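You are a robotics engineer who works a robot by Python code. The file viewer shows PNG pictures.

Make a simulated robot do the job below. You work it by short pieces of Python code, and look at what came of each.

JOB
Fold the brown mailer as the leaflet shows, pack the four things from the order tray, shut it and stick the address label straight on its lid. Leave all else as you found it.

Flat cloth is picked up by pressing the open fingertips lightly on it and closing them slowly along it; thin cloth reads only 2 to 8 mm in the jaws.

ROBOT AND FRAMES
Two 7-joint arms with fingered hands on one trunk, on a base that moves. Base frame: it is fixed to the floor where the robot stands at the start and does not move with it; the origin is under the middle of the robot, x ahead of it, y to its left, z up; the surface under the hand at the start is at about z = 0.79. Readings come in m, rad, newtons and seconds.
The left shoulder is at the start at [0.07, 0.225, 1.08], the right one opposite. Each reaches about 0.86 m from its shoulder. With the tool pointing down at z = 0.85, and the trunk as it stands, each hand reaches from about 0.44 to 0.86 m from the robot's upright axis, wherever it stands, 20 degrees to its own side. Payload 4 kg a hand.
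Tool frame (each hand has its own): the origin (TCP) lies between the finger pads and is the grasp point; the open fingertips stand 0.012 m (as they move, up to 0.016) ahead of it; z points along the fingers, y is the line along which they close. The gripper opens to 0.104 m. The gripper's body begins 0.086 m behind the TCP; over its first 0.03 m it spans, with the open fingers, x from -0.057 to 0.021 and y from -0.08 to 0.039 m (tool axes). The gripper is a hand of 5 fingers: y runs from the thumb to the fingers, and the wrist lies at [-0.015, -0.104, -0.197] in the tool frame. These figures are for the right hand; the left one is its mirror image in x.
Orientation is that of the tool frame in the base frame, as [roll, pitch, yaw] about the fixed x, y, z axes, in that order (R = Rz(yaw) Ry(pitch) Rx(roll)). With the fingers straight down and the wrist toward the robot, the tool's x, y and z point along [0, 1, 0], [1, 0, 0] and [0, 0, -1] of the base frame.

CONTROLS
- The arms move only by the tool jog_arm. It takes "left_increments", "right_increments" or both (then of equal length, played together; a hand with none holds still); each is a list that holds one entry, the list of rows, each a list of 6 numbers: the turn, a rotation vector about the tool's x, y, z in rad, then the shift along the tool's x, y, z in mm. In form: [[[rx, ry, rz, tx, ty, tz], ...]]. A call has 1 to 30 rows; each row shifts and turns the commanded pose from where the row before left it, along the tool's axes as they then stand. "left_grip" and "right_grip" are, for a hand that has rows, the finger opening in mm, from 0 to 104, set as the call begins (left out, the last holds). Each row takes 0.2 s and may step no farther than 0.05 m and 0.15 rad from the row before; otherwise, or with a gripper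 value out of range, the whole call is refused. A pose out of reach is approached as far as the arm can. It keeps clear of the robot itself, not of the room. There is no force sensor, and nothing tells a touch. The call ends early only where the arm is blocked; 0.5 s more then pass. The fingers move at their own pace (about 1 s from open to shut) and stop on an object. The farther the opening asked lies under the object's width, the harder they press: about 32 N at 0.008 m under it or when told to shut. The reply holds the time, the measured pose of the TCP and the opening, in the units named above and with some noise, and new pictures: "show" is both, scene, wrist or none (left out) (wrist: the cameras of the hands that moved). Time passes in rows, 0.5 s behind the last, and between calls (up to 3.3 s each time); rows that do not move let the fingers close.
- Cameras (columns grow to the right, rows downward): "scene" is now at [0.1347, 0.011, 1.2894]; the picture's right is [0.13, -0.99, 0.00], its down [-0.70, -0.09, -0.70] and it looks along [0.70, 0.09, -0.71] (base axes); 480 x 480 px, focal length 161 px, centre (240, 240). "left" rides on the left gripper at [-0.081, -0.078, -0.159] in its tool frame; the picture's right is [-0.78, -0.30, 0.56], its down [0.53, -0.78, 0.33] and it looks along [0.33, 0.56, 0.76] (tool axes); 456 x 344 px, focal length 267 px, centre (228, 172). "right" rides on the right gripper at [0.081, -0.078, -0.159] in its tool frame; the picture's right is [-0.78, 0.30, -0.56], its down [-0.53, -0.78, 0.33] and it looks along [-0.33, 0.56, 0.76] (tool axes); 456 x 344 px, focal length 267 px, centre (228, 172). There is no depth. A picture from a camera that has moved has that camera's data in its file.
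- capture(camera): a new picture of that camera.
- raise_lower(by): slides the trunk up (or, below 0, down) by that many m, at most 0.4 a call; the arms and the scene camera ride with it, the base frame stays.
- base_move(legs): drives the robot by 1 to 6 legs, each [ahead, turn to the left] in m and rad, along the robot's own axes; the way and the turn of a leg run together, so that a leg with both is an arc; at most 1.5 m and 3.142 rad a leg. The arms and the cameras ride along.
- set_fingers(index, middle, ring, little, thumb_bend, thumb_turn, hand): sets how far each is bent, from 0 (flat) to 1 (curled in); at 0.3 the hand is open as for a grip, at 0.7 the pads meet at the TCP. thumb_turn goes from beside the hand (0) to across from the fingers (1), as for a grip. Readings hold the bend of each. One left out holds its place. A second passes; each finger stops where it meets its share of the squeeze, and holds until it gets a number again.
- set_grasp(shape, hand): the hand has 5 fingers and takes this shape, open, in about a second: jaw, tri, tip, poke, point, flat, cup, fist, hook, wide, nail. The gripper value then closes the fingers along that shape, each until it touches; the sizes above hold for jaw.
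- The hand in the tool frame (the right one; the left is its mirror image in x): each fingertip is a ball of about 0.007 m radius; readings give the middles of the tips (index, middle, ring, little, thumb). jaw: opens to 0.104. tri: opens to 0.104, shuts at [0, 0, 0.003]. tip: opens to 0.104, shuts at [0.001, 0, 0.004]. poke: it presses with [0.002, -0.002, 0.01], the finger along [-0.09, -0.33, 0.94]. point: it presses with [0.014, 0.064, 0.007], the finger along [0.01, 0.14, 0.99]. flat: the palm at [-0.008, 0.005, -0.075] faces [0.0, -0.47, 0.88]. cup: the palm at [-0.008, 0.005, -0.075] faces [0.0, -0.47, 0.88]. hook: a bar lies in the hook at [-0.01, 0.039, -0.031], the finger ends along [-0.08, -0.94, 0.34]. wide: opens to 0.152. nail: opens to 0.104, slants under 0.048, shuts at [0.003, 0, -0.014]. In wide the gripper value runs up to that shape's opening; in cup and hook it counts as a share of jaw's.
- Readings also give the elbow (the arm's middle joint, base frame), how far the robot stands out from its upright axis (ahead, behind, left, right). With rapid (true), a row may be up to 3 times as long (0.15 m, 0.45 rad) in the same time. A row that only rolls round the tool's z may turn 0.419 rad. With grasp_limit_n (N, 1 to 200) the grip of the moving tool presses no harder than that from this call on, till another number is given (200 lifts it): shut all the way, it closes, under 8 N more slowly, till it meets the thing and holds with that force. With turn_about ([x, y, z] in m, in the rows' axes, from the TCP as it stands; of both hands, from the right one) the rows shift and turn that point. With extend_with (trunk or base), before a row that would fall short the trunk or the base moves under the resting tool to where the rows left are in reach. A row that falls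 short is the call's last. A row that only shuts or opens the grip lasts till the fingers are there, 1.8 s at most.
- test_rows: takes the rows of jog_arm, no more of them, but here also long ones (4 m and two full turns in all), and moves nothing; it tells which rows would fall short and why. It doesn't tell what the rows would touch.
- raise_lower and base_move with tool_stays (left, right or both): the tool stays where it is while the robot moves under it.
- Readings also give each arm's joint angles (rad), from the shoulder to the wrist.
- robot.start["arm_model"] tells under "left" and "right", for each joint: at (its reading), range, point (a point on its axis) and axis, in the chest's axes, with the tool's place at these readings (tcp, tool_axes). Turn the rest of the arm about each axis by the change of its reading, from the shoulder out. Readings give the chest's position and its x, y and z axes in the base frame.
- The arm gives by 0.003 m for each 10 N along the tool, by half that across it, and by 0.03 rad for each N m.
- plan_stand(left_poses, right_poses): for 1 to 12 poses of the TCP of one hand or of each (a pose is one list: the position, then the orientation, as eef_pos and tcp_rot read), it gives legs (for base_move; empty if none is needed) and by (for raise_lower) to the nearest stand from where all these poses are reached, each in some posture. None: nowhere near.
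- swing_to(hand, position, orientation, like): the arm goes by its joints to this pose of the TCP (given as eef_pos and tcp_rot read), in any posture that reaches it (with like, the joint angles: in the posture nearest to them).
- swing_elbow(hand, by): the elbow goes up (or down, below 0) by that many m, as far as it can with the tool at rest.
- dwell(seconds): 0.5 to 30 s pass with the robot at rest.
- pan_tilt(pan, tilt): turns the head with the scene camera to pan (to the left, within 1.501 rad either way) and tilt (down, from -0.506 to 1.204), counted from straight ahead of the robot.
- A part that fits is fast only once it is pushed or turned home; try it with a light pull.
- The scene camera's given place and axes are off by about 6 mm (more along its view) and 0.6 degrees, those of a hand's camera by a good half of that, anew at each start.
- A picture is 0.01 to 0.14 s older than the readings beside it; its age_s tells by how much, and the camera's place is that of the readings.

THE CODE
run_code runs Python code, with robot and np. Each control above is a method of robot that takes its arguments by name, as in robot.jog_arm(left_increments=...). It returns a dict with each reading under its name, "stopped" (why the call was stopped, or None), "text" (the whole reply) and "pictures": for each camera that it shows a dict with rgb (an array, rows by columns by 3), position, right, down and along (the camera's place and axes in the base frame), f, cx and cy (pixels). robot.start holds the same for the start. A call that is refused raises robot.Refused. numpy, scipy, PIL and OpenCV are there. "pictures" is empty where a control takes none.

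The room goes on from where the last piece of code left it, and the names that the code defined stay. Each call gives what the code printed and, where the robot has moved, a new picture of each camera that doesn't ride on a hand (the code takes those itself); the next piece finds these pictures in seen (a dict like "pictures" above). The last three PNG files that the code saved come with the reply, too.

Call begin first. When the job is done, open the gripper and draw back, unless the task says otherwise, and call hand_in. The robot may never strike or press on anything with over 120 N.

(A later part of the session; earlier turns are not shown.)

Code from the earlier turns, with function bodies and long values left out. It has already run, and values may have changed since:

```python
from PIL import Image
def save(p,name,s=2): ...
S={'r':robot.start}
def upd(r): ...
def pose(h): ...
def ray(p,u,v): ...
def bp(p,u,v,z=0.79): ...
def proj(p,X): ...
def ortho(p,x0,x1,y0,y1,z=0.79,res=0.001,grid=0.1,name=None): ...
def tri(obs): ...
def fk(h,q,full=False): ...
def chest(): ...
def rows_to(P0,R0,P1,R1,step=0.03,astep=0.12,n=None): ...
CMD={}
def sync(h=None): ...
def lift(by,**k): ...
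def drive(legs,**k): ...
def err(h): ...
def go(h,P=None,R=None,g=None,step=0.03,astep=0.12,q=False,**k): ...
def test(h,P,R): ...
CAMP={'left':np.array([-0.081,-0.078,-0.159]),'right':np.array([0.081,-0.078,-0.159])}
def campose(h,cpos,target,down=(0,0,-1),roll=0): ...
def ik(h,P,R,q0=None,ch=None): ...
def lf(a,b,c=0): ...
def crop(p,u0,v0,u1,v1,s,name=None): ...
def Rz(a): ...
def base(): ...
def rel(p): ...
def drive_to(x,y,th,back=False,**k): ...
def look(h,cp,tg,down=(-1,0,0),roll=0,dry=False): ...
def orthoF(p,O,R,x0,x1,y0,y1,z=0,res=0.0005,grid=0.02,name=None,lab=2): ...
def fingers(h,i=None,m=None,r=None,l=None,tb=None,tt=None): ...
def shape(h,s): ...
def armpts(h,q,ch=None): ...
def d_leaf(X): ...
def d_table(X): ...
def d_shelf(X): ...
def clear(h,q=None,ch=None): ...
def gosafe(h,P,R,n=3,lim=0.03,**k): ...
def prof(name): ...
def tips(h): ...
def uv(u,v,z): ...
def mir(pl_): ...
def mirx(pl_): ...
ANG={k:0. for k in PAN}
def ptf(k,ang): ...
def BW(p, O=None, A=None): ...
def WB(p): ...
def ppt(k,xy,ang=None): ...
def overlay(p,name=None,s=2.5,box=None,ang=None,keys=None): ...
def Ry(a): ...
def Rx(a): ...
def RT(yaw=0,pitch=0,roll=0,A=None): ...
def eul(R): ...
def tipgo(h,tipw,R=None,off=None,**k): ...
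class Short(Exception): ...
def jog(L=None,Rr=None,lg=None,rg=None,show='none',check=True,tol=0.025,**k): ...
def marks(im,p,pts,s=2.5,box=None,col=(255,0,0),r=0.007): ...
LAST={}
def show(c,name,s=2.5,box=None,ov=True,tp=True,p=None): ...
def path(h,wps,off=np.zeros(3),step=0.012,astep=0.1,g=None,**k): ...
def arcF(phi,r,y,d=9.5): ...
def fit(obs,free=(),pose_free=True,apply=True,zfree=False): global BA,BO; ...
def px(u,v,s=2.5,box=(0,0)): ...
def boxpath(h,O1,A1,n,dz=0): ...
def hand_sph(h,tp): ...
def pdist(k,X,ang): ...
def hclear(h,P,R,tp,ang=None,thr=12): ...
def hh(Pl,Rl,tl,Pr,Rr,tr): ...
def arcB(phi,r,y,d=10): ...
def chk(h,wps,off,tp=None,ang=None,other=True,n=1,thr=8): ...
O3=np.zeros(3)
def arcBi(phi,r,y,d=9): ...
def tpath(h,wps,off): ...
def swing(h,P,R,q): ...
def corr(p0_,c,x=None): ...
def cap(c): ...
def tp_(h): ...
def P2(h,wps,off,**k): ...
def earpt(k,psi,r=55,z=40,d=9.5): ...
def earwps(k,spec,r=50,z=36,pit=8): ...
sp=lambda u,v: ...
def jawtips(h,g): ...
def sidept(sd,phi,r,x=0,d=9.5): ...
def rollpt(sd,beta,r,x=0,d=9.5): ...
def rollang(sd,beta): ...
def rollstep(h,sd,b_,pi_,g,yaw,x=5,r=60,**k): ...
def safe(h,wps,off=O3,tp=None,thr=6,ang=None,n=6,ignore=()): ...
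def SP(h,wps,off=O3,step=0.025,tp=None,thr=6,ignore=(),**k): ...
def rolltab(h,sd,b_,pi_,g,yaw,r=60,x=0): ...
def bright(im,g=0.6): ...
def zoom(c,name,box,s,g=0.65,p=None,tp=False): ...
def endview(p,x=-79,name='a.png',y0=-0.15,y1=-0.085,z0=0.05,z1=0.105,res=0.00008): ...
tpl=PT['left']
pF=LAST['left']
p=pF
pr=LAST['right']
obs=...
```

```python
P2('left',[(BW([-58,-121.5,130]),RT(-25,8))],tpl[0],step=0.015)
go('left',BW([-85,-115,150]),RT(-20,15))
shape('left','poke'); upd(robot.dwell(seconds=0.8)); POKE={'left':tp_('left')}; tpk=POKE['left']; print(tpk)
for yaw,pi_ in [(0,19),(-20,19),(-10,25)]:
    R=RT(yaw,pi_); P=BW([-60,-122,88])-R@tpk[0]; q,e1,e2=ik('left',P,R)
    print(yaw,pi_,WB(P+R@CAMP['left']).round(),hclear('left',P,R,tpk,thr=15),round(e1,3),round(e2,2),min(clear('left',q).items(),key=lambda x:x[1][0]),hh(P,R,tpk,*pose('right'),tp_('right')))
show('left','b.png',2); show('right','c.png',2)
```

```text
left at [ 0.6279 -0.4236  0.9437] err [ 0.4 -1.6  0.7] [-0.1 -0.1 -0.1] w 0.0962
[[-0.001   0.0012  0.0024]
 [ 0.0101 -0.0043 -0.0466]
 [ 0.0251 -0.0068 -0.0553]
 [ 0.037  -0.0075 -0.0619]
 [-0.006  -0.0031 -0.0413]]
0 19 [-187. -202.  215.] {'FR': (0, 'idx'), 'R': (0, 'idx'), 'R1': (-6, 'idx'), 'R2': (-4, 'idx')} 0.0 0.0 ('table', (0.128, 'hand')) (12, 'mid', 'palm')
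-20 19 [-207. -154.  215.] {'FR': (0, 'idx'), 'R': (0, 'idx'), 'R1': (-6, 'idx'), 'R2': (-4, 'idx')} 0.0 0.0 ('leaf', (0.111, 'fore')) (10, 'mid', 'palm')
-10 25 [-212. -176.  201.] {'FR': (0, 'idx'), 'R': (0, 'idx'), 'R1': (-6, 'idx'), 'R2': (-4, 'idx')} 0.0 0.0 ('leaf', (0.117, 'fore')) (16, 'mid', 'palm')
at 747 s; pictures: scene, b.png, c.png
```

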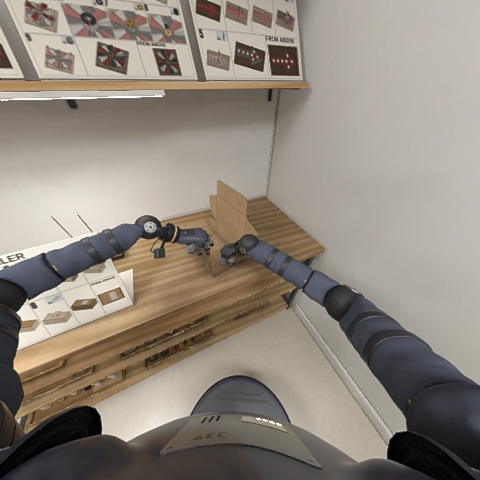

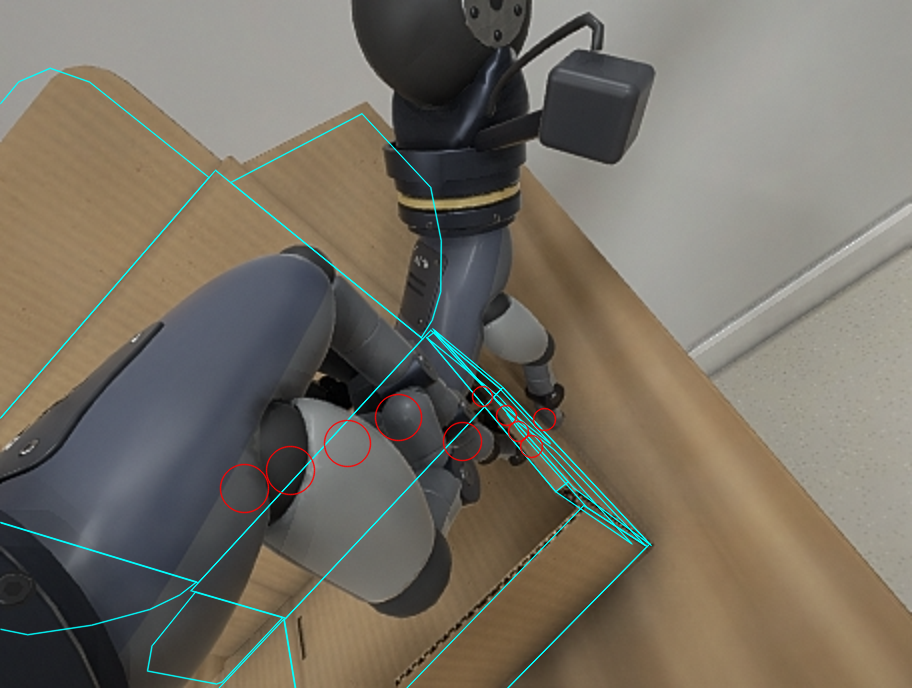

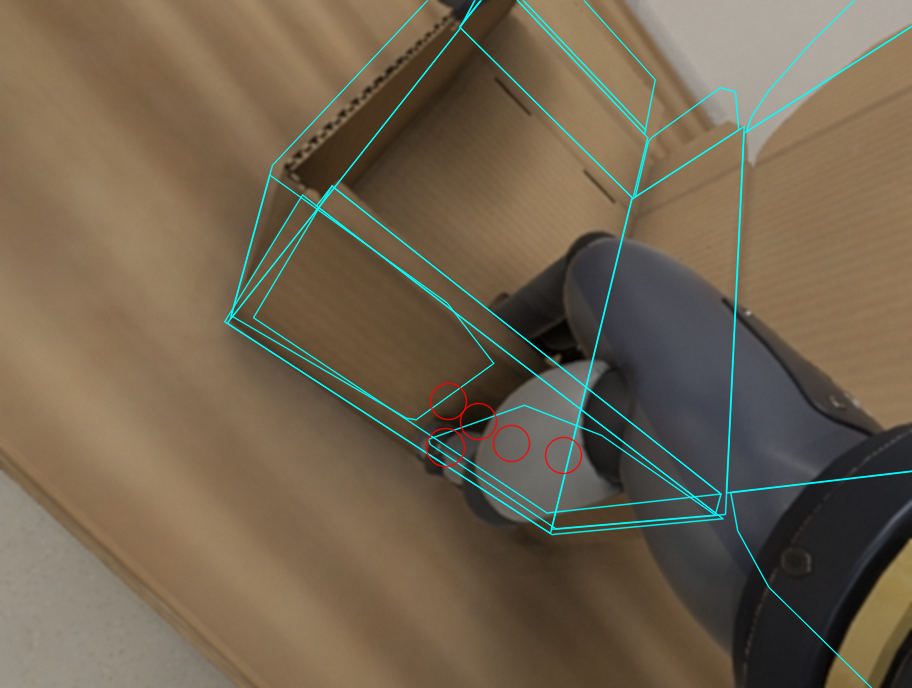

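```python
Rk=RT(-15,25)
P2('left',[(BW([-64,-121,115]),Rk),(BW([-64,-121,97]),Rk)],tpk[0],step=0.01)
print(WB(tips('left')).round(1)[0],err('left'))
zoom('left','a.png',(190,160,330,280),6)
for z in (88,83,79):
    P2('left',[(BW([-64,-121,z]),Rk)],tpk[0],step=0.004)
    print(z,WB(tips('left')).round(1)[0],err('left'),tp_('left')[0],S['r']['right_gripper_width'],err('right'))
    if WB(tips('left'))[0][2]<84: break
zoom('left','b.png',(190,160,330,280),6); show('right','c.png',2)
```

```text
[ -61.9 -122.5   96.7] (array([-0. , -2.6, -0.3]), array([ 0.1, -0.1,  0.2]))
88 [ -60.7 -123.6   91.7] (array([-0.2, -4.2,  3.7]), array([-0.1, -0.1,  0. ])) [-0.001   0.0012  0.0024] 0.0101 (array([ 1.9, -0.6, -0.5]), array([ 0. , -0. , -0.2]))
83 [ -61.  -123.7   91.4] (array([-0.4, -4. ,  8.4]), array([-0.5, -0.4,  0. ])) [-0.001   0.0012  0.0024] 0.0101 (array([ 1.7, -0.7, -0.5]), array([ 0.1, -0.1, -0.2]))
79 [ -60.9 -123.7   91.4] (array([-0.4, -4.1, 12.3]), array([-0.7, -0.7,  0.3])) [-0.001   0.0012  0.0024] 0.0101 (array([ 1.7, -0.7, -0.5]), array([ 0.1, -0.1, -0.2]))
at 752 s; pictures: scene, a.png, b.png, c.png
```

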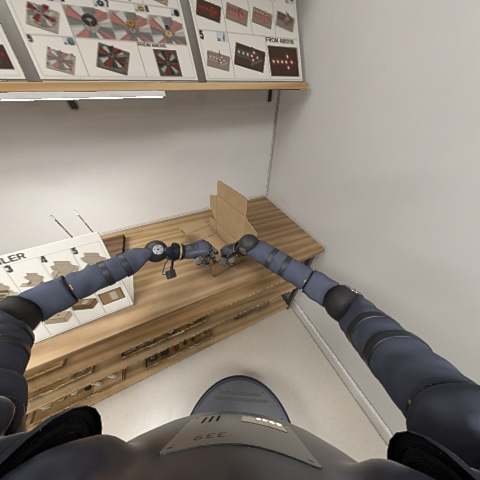

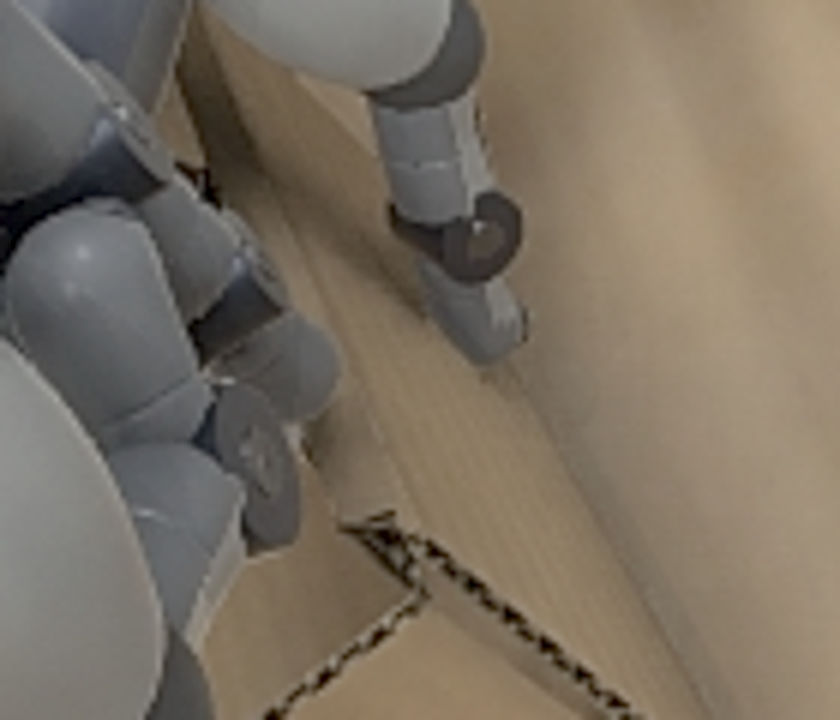

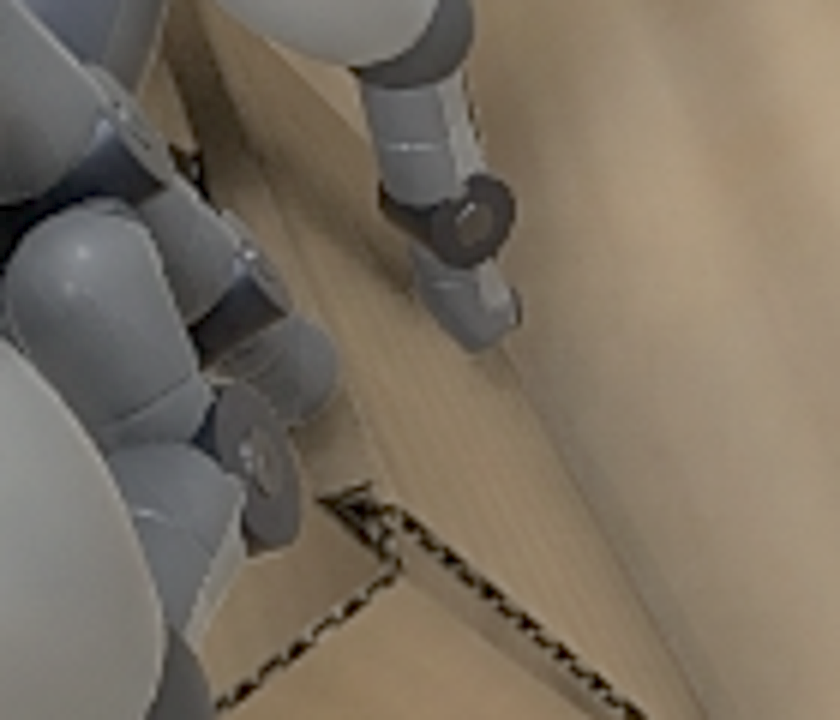

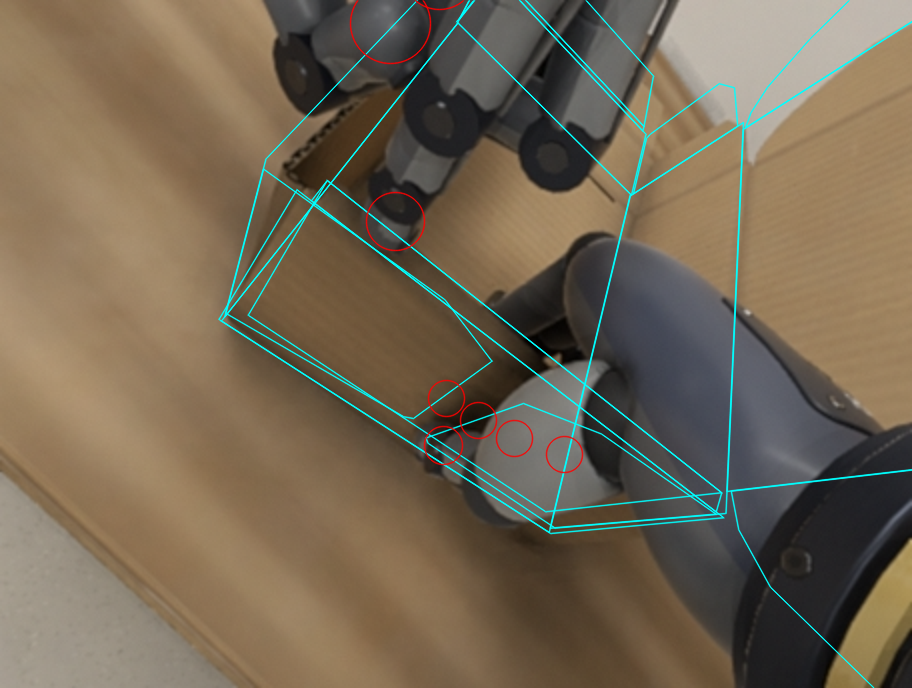

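```python
P2('left',[(BW([-64,-121,85]),Rk)],tpk[0],step=0.004)
go('right',g=70); upd(robot.dwell(seconds=0.6))
show('right','a.png',2,ov=False); zoom('left','b.png',(190,160,330,280),6)
P2('left',[(BW([-66,-121,125]),Rk)],tpk[0],step=0.008)
upd(robot.dwell(seconds=0.5))
show('left','c.png',2,ov=False)
```

```text
right at [ 0.6644 -0.502   0.8236] err [-0.1 -0.7  0.6] [ 0.  -0.  -0.1] w 0.0679
at 757 s; pictures: scene, a.png, b.png, c.png
```

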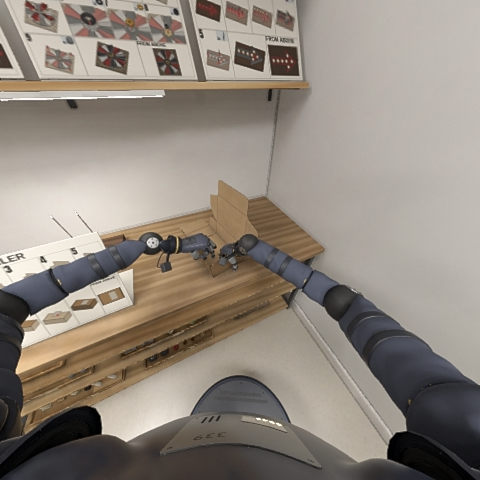

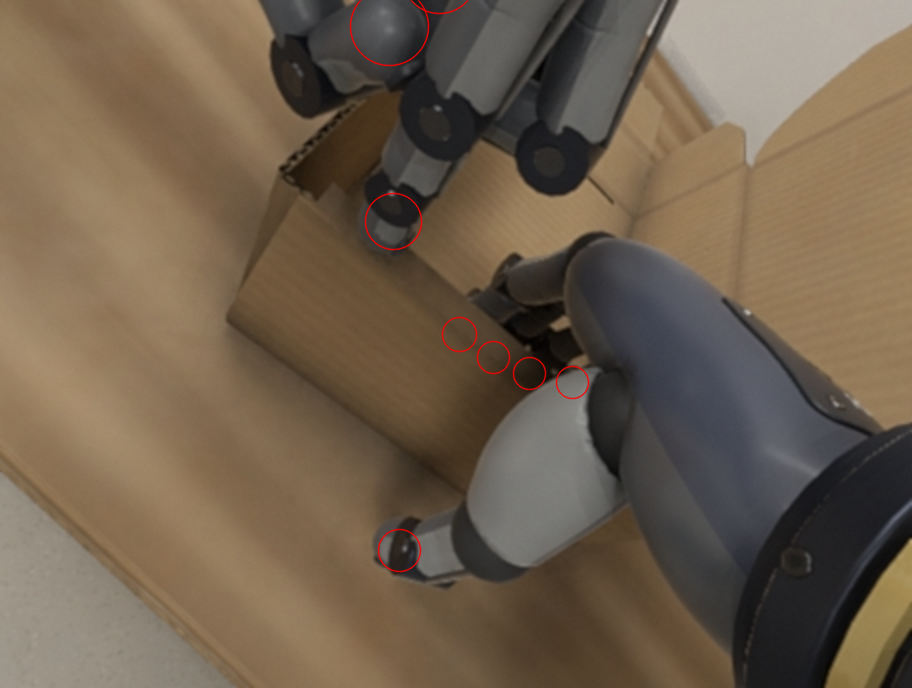

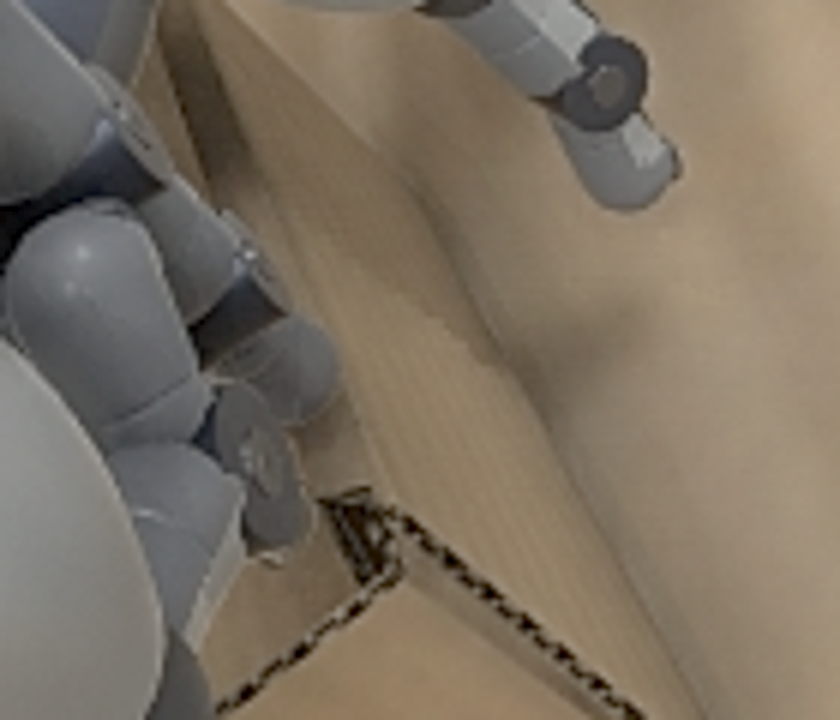

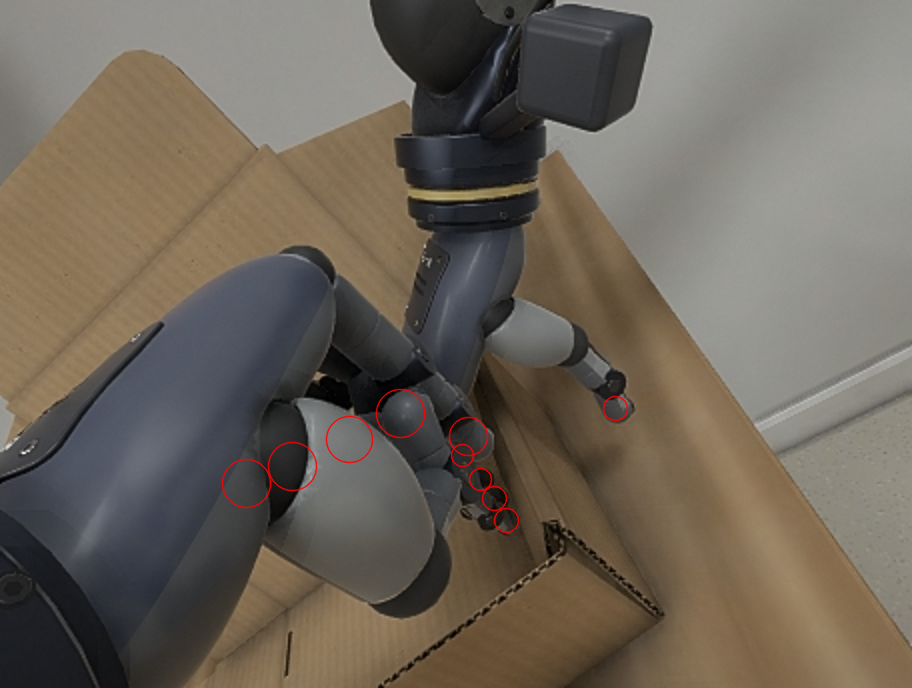

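```python
P,R=CMD['right']; go('right',P+[0,0,0.02],g=80); 
SP('left',[(BW([-110,-90,170]),RT(-25,15))],O3,step=0.025,thr=0)
P,R=CMD['right']; go('right',P+[0,0,0.10],step=0.02)
go('right',BW([0,-230,200]),step=0.03)
for X,yaw,pi_ in [([0,30,70],-60,-10),([-10,20,80],-55,0),([-10,10,70],-50,-5),([0,0,70],-60,-5),([0,20,90],-70,-10)]:
    R=RT(yaw,pi_); P=BW(X); q,e1,e2=ik('left',P,R)
    print(X,WB(P+R@CAMP['left']).round(),hclear('left',P,R,tp_('left'),thr=25),round(e1,3),round(e2,2),np.round(q,2),min(clear('left',q).items(),key=lambda x:x[1][0]))
show('left','b.png',2)
```

```text
right at [ 0.6652 -0.5012  0.8432] err [0.7 0.1 0.2] [ 0.1  0.  -0.1] w 0.0784
right at [ 0.6633 -0.5016  0.9422] err [-1.2 -0.3 -0.8] [-0.4 -0.  -0.2] w 0.0784
right at [ 0.5811 -0.5577  0.9933] err [-1.2 -0.   0.3] [-0.3 -0.1 -0.3] w 0.0784
[0, 30, 70] [-95.  32. 240.] {'lid': (17, 'lit')} 0.019 0.11 [ 1.36  0.09 -1.28  0.13  1.73 -1.44 -1.91] ('table', (0.124, 'hand'))
[-10, 20, 80] [-121.   37.  239.] {} 0.015 0.09 [ 1.35  0.15 -1.14  0.13  1.77 -1.5  -1.88] ('table', (0.132, 'hand'))
[-10, 10, 70] [-113.    7.  235.] {} 0.007 0.04 [ 1.34  0.12 -1.19  0.13  1.75 -1.45 -1.78] ('table', (0.121, 'hand'))
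[0, 0, 70] [-102.   15.  235.] {'lid': (21, 'lit')} 0.012 0.07 [ 1.35  0.09 -1.2   0.13  1.72 -1.49 -1.91] ('table', (0.122, 'hand'))
[0, 20, 90] [-93.  39. 260.] {'lid': (20, 'lit')} 0.019 0.1 [ 1.4   0.07 -1.32  0.13  1.73 -1.53 -2.03] ('table', (0.143, 'hand'))
at 763 s; pictures: scene, b.png
```

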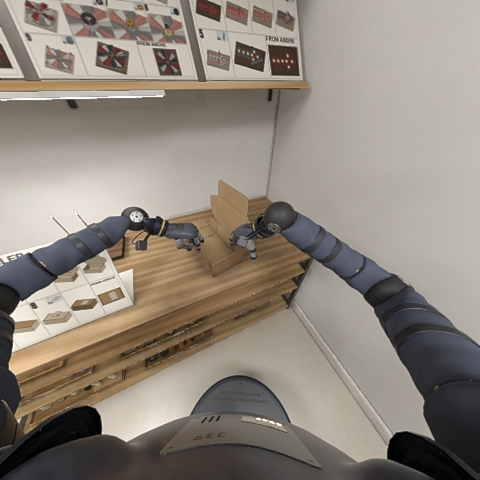

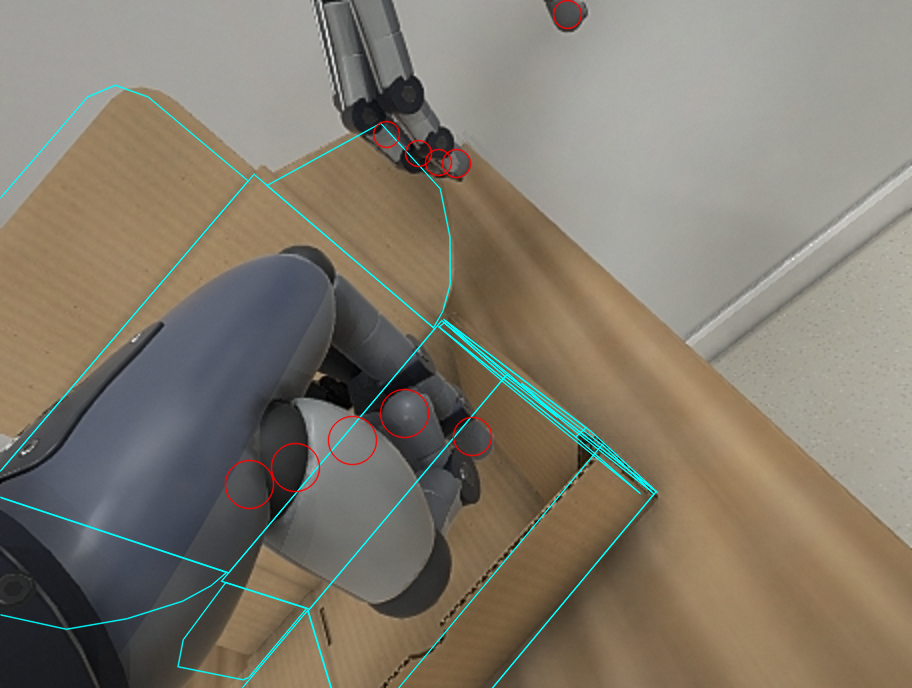

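```python
ANG.update(R=88,R1=62,R2=90)
Rv=RT(-50,0); Pv=BW([-20,10,75]); print(ik('left',Pv,Rv))
SP('left',[(BW([-40,0,160]),RT(-40,5)),(Pv,Rv)],O3,step=0.025)
upd(robot.dwell(seconds=0.5))
show('left','b.png',2); pV=LAST['left']
c=proj(pV,BW([0,-115,30])); print(c)
u,v=int(c[0]),int(c[1]); BX=(max(0,u-95),max(0,v-65),min(456,u+95),min(344,v+65)); print(BX)
zoom('left','a.png',BX,5,p=pV)
```

```text
(array([ 1.3339,  0.1558, -1.1614,  0.1284,  1.8074, -1.4881, -1.8206]), np.float64(0.00599740846381292), np.float64(0.0335043412127661))
Traceback (most recent call last):
  File "code86", line 16, in SP
    safe(h,wps,off,tp,thr,ignore=ignore); return P2(h,wps,off,step=step,**k)
                                                 ~~^^^^^^^^^^^^^^^^^^^^^^^^^
  File "code55", line 2, in P2
    def P2(h,wps,off,**k): return path(h,[w_[:2] for w_ in wps],off,**k)
                                  ~~~~^^^^^^^^^^^^^^^^^^^^^^^^^^^^^^^^^^
  File "code28", line 8, in path
    r=jog(L=rows,lg=g,**k) if h=='left' else jog(Rr=rows,rg=g,**k)
      ~~~^^^^^^^^^^^^^^^^^
  File "code25", line 11, in jog
    if 'fall short' in tx: raise Short(tx.split('\n')[0])
                           ^^^^^^^^^^^^^^^^^^^^^^^^^^^^^^
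Short: left hand would fall short: row 9 (row 9: the arm is stretched; short by 0.023 m and 0.052 rad; the last pose is in reach with the trunk moved by -0.1 m; with extend_with the robot looks for a place from which the rows are in reach)
at 763 s; pictures: scene
```

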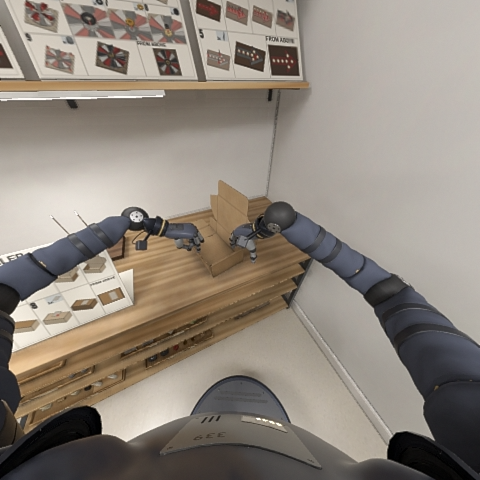

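```python
print(clear('left'),clear('right'))
r=upd(robot.base_move(legs=[[0.06,-0.06]],tool_stays='both')); sync('left'); sync('right')
print(r.get('stopped'),base(),clear('left'),clear('right'))
print(ik('left',Pv,Rv))
```

```text
{'leaf': (0.111, 'fore'), 'table': (0.211, 'hand'), 'shelf': (0.327, 'fore'), 'rwall': (0.637, 'hand'), 'bwall': (0.455, 'fore')} {'leaf': (0.462, 'hand'), 'table': (0.251, 'hand'), 'shelf': (0.487, 'hand'), 'rwall': (0.218, 'upper'), 'bwall': (0.62, 'hand')}
None (array([ 0.1287, -0.5075,  0.    ]), -0.194) {'leaf': (0.104, 'fore'), 'table': (0.21, 'hand'), 'shelf': (0.328, 'fore'), 'rwall': (0.637, 'hand'), 'bwall': (0.455, 'fore')} {'leaf': (0.461, 'hand'), 'table': (0.249, 'hand'), 'shelf': (0.488, 'hand'), 'rwall': (0.193, 'upper'), 'bwall': (0.62, 'hand')}
(array([ 1.211 ,  0.6418, -1.3053,  0.9797,  1.9534, -1.3237, -1.4455]), np.float64(1.2821980019038203e-05), np.float64(8.40917821755268e-05))
at 766 s; pictures: scene
```

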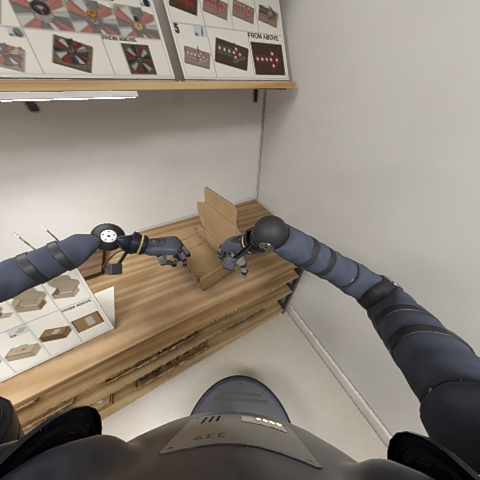

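```python
Rv=RT(-62,0); Pv=BW([-12,15,70]); q,e1,e2=ik('left',Pv,Rv); print(q,e1,e2,clear('left',q))
SP('left',[(BW([-40,0,160]),RT(-40,5)),(Pv,Rv)],O3,step=0.025)
upd(robot.dwell(seconds=0.5))
show('left','b.png',2); pV=LAST['left']; print(WB(pV['position']))
c=proj(pV,BW([0,-115,30])); print(c)
u,v=int(c[0]),int(c[1]); BX=(max(0,u-95),max(0,v-65),min(456,u+95),min(344,v+65)); print(BX)
zoom('left','a.png',BX,5,p=pV)
```

```text
[ 1.2478  0.5008 -1.3143  0.729   1.9563 -1.4934 -1.7116] 2.2836580862844277e-05 0.00014237370306492927 {'leaf': (0.121, 'fore'), 'table': (0.118, 'hand'), 'shelf': (0.283, 'fore'), 'rwall': (0.537, 'hand'), 'bwall': (0.283, 'fore')}
[-120.323    46.4758  227.2   ]
[254.1733  99.2755]
(159, 34, 349, 164)
at 769 s; pictures: scene, b.png, a.png
```

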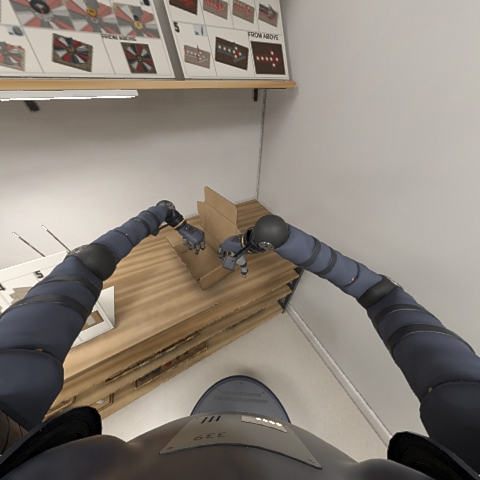

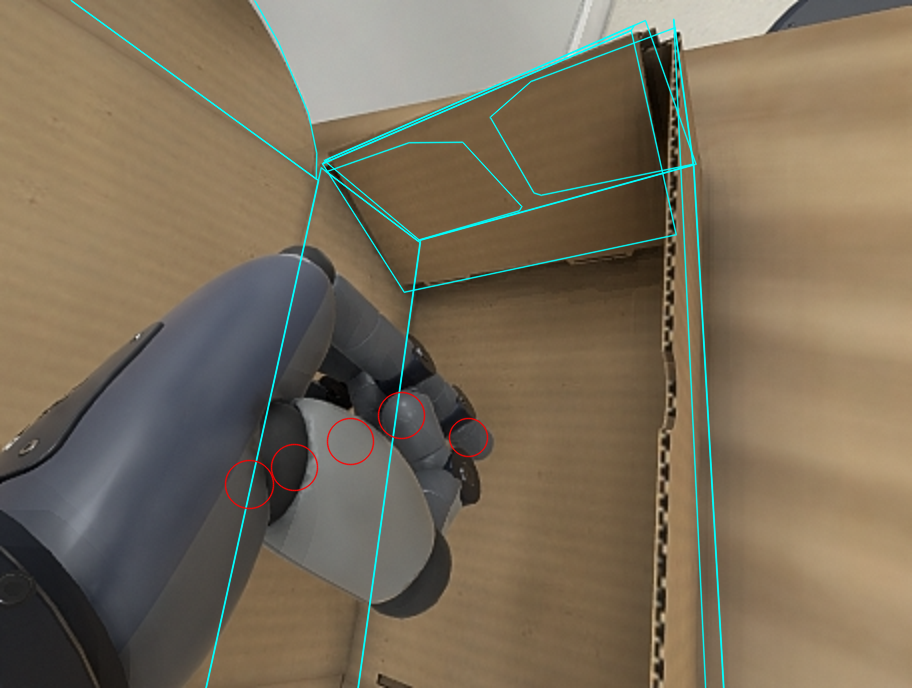

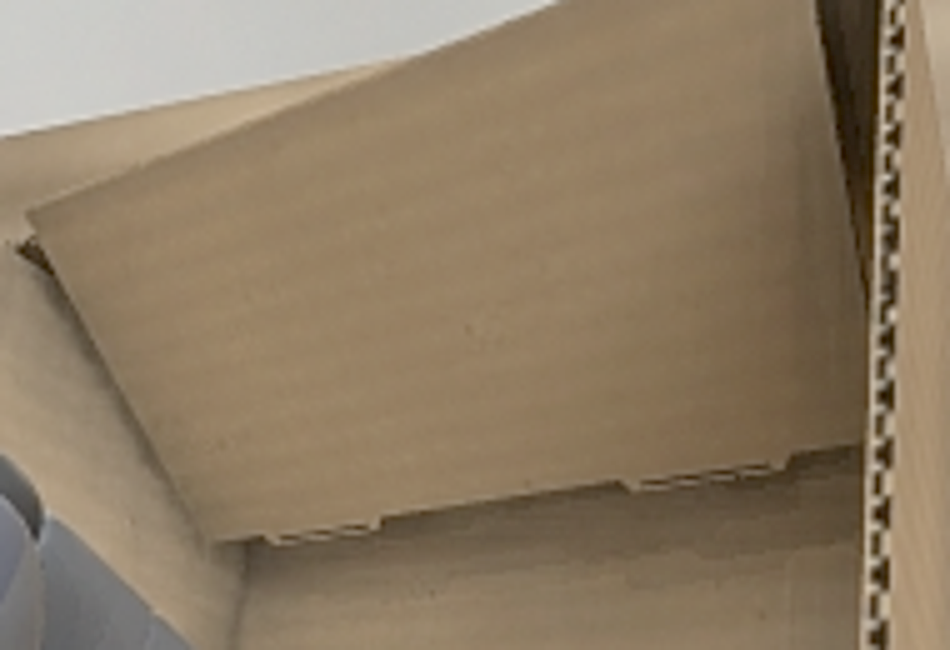

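```python
p=pV; B5=BX[:2]
obs=[(p,'R2',(79,-218),px(25,215,5,B5)),(p,'R2',(-79,-218),px(640,33,2)),(p,'R2',(76,-301),px(207,543,5,B5)),(p,'R2',(58,-304),px(270,543,5,B5)),(p,'R2',(27,-304),px(378,529,5,B5)),
     (p,'R2',(-27,-304),px(630,489,5,B5)),(p,'R2',(-58,-304),px(782,467,5,B5)),(p,'F',(-165.5,-126),px(676,35,2)),(p,'F',((-165.5,-126),(-165.5,126)),px(657,680,2)),
     (p,'base',((81,-128),(81,128)),px(245,550,5,B5)),(p,'base',((81,-128),(81,128)),px(345,680,2)),(p,'base',(59,122.5),px(380,679,2)),(p,'base',(-84,-127),px(702,172,2))]
fit(obs,free=('F','R2','R'))
show('left','b.png',2,p=p)
for b_,pi_,g in [(-60,5,50),(-70,3,38),(-80,1,26),(-90,0,14)]:
    print(b_,rolltab('right','R',b_,pi_,g,90,r=71,x=20)[[1,4]].round().tolist())
```

```text
shift [ 2.6 -4.1 -3.2 -0. ] {'F': np.float64(83.9), 'R2': np.float64(88.4), 'R': np.float64(86.5)} res [-0.3 -1.5 -1.5 -0.7  0.5  0.2  1.   0.6  2.1  0.  -1.2  1.   1.   0.6 -0.3 -3.2 -0.4 -0.6 -1.3 -2.   2.8  0.6 -0.1]
-60 [[20.0, -78.0, 28.0], [9.0, -141.0, 23.0]]
-70 [[20.0, -88.0, 21.0], [9.0, -140.0, 19.0]]
-80 [[20.0, -99.0, 15.0], [9.0, -139.0, 15.0]]
-90 [[20.0, -111.0, 12.0], [9.0, -139.0, 13.0]]
at 769 s; pictures: b.png
```

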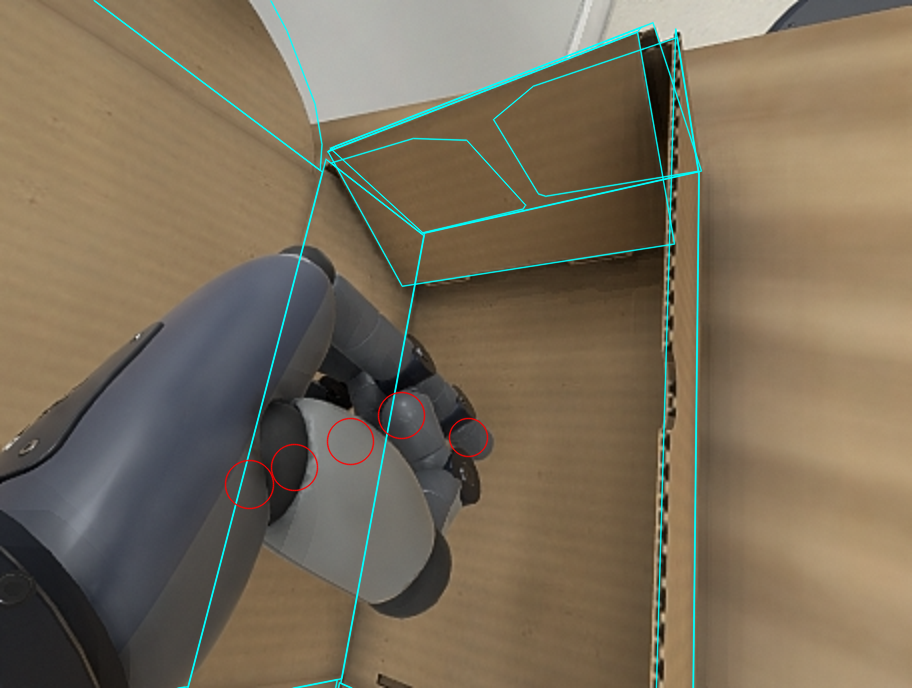

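```python
tp=jawtips('right',70)
go('right',g=70,q=True)
SP('right',[(BW([14,-68,135]),RT(90,0)),(BW([14,-68,24]),RT(90,0))],tp[1],step=0.02,tp=tp,thr=-2)
path('right',[(BW([2,-122,24]),RT(90,0))],O3,step=0.004,g=20,grasp_limit_n=5); upd(robot.dwell(seconds=1.0))
print(WB(tips('right')).round(1),S['r']['right_gripper_width'],err('right'))
BX=(200,30,350,150)
zoom('left','a.png',BX,6); pA=LAST['left']
path('right',[(BW([2,-124,16]),RT(90,0))],O3,step=0.003,g=0); upd(robot.dwell(seconds=1.0))
print(WB(tips('right')).round(1),S['r']['right_gripper_width'],err('right'))
zoom('left','b.png',BX,6); pB2=LAST['left']
```

```text
[[  -4.  -105.5   19.8]
 [  13.1 -105.1   20.5]
 [  30.5 -105.4   23.8]
 [  43.5 -108.    36.3]
 [   2.  -138.6   20.7]] 0.0199 (array([ 1.6,  0.9, -0. ]), array([-0.3,  0. , -0. ]))
[[  -4.5 -109.4   15.1]
 [  13.3 -110.3   16.3]
 [  30.9 -105.8   20. ]
 [  44.  -112.    31.8]
 [   2.3 -138.3   17.7]] 0.0157 (array([2.4, 1. , 3.7]), array([-0.1, -0.2,  0. ]))
at 777 s; pictures: scene, a.png, b.png
```

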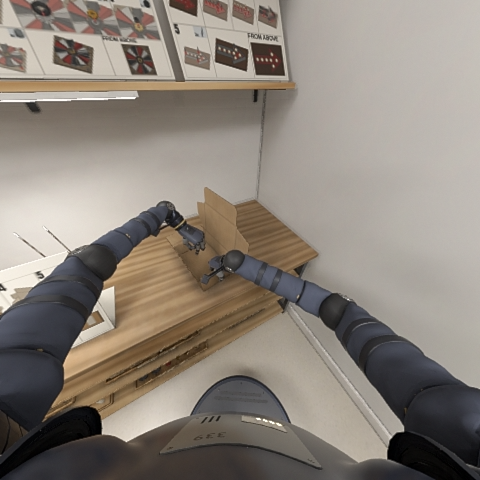

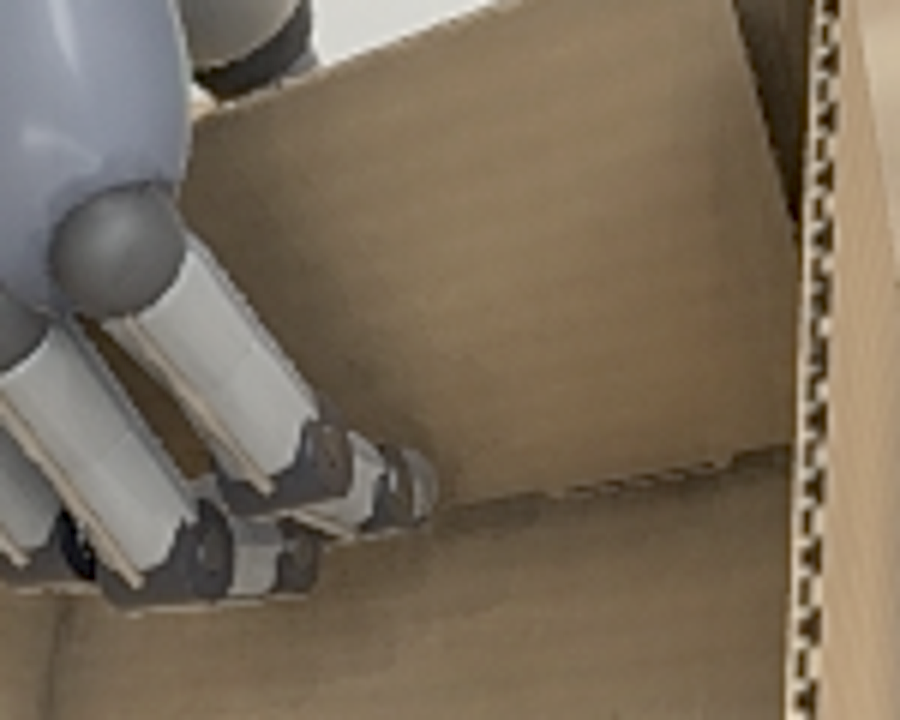

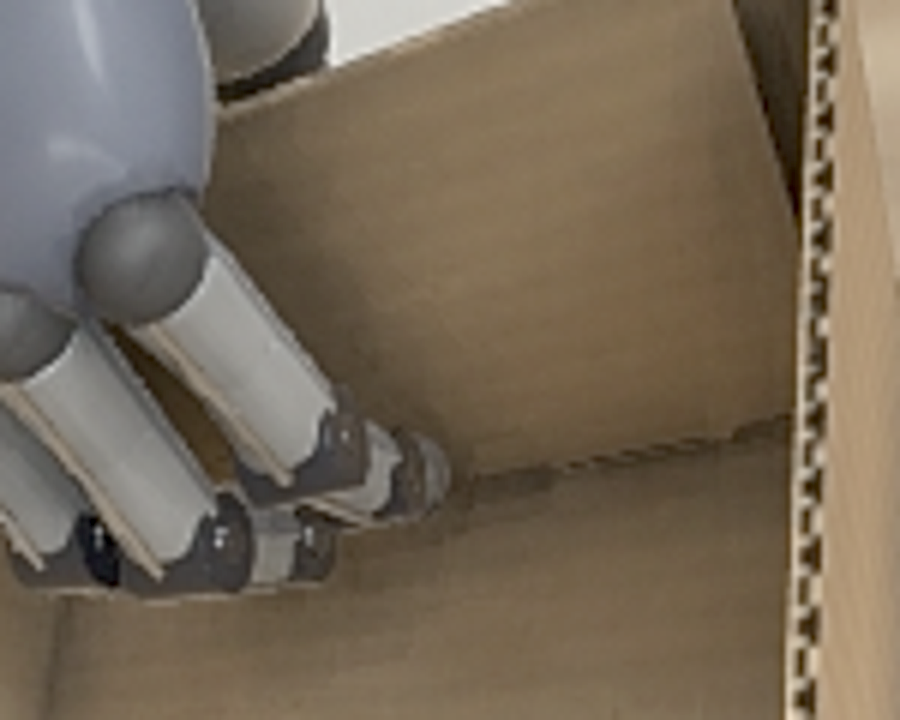

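```python
ims=[]; PS=[]
BY=(260,80,345,125)
for F in (10,18,32):
    jog(Rr=[[0,0,0,0,0,0]]*3,rg=0,grasp_limit_n=F); upd(robot.dwell(seconds=0.7))
    print(F,WB(tips('right')).round(1)[[0,1,4]].tolist(),S['r']['right_gripper_width'],err('right'))
    p=cap('left'); PS.append(p); ims.append(bright(np.array(crop(p,*BY,8)),0.55))
Image.fromarray(np.vstack(ims)).save('a.png')
zoom('left','b.png',BX,6,p=p)
```

```text
10 [[-4.7, -114.1, 15.4], [10.6, -114.1, 14.8], [0.2, -135.3, 17.1]] 0.0122 (array([-0.2,  2.1,  2.1]), array([-0.1, -0.1,  0. ]))
18 [[-6.5, -115.1, 15.1], [11.6, -115.0, 15.2], [1.3, -133.6, 16.9]] 0.0074 (array([-0.1,  2. ,  2.4]), array([-0. , -0.1,  0.1]))
32 [[-4.5, -114.6, 15.1], [10.6, -114.7, 15.6], [0.7, -133.2, 16.2]] 0.0047 (array([0.4, 1.9, 2.4]), array([ 0.1, -0.2,  0.2]))
at 782 s; pictures: scene, a.png, b.png
```

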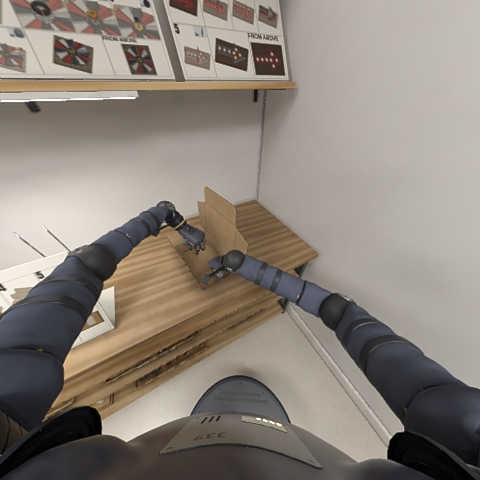

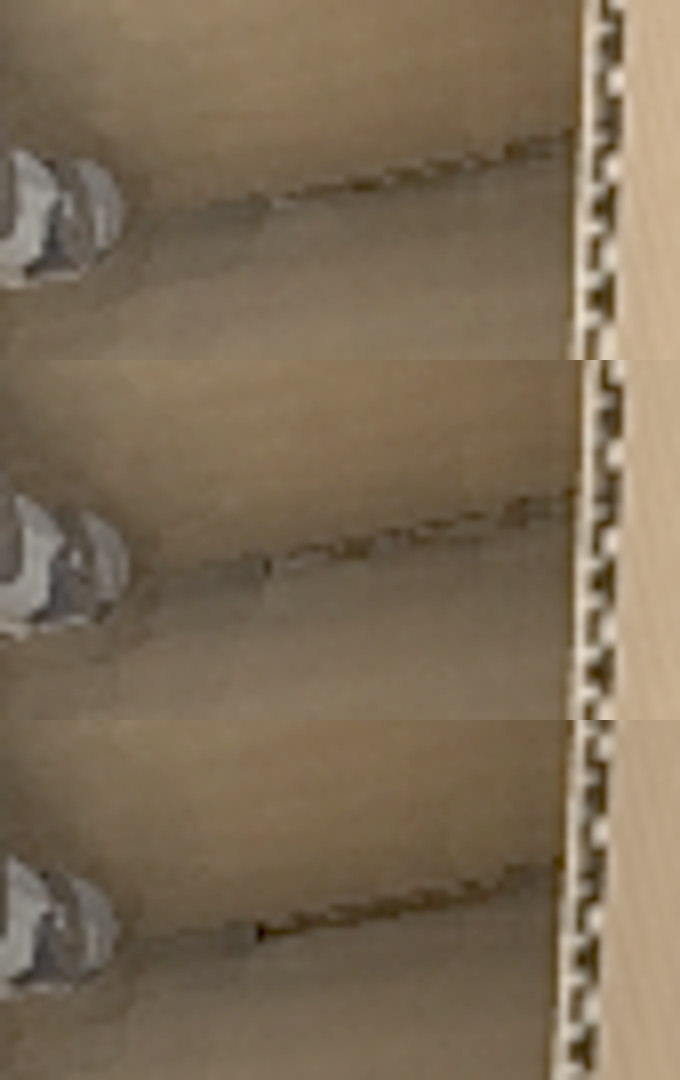

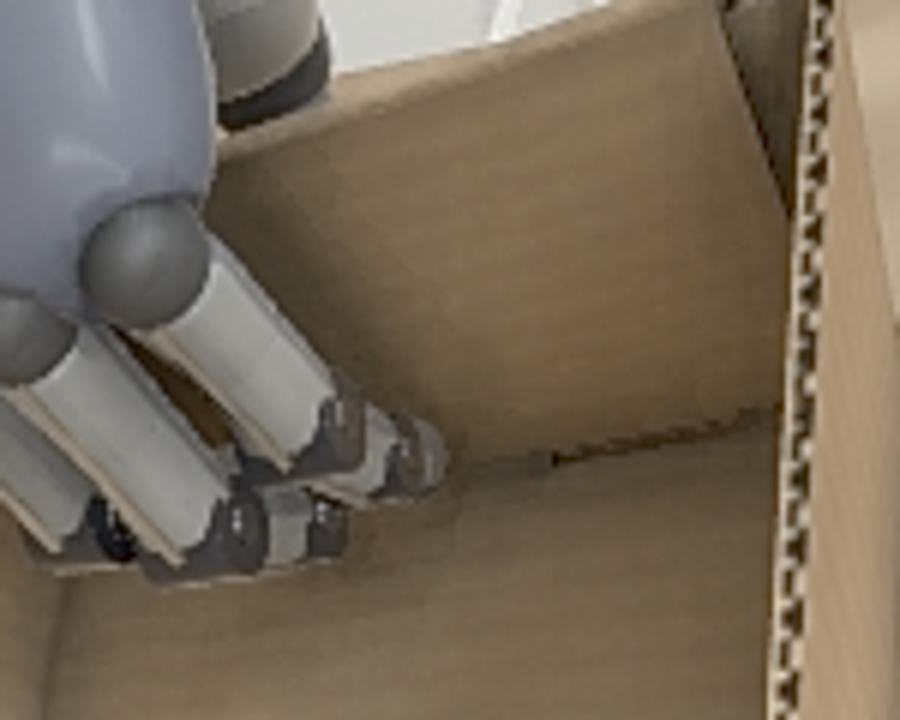

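```python
ims=[ims[-1]]
for z in (12,8):
    path('right',[(BW([2,-124,z]),RT(90,0))],O3,step=0.003); upd(robot.dwell(seconds=0.5))
    print(z,WB(tips('right')).round(1)[[0,1,4]].tolist(),S['r']['right_gripper_width'],err('right'))
    p=cap('left'); PS.append(p); ims.append(bright(np.array(crop(p,*BY,8)),0.55))
Image.fromarray(np.vstack(ims)).save('a.png')
zoom('left','b.png',(240,0,360,130),7,p=p); show('right','c.png',2,ov=False)
```

```text
12 [[-4.2, -115.3, 15.9], [10.6, -114.6, 15.3], [0.8, -133.2, 15.7]] 0.0046 (array([0.4, 1.9, 6. ]), array([ 0. , -0.4,  0.3]))
8 [[-4.3, -115.3, 15.8], [10.5, -114.6, 15.1], [0.7, -133.1, 15.5]] 0.0047 (array([0.4, 2. , 9.8]), array([ 0.2, -0.7,  0.4]))
at 784 s; pictures: scene, a.png, b.png, c.png
```

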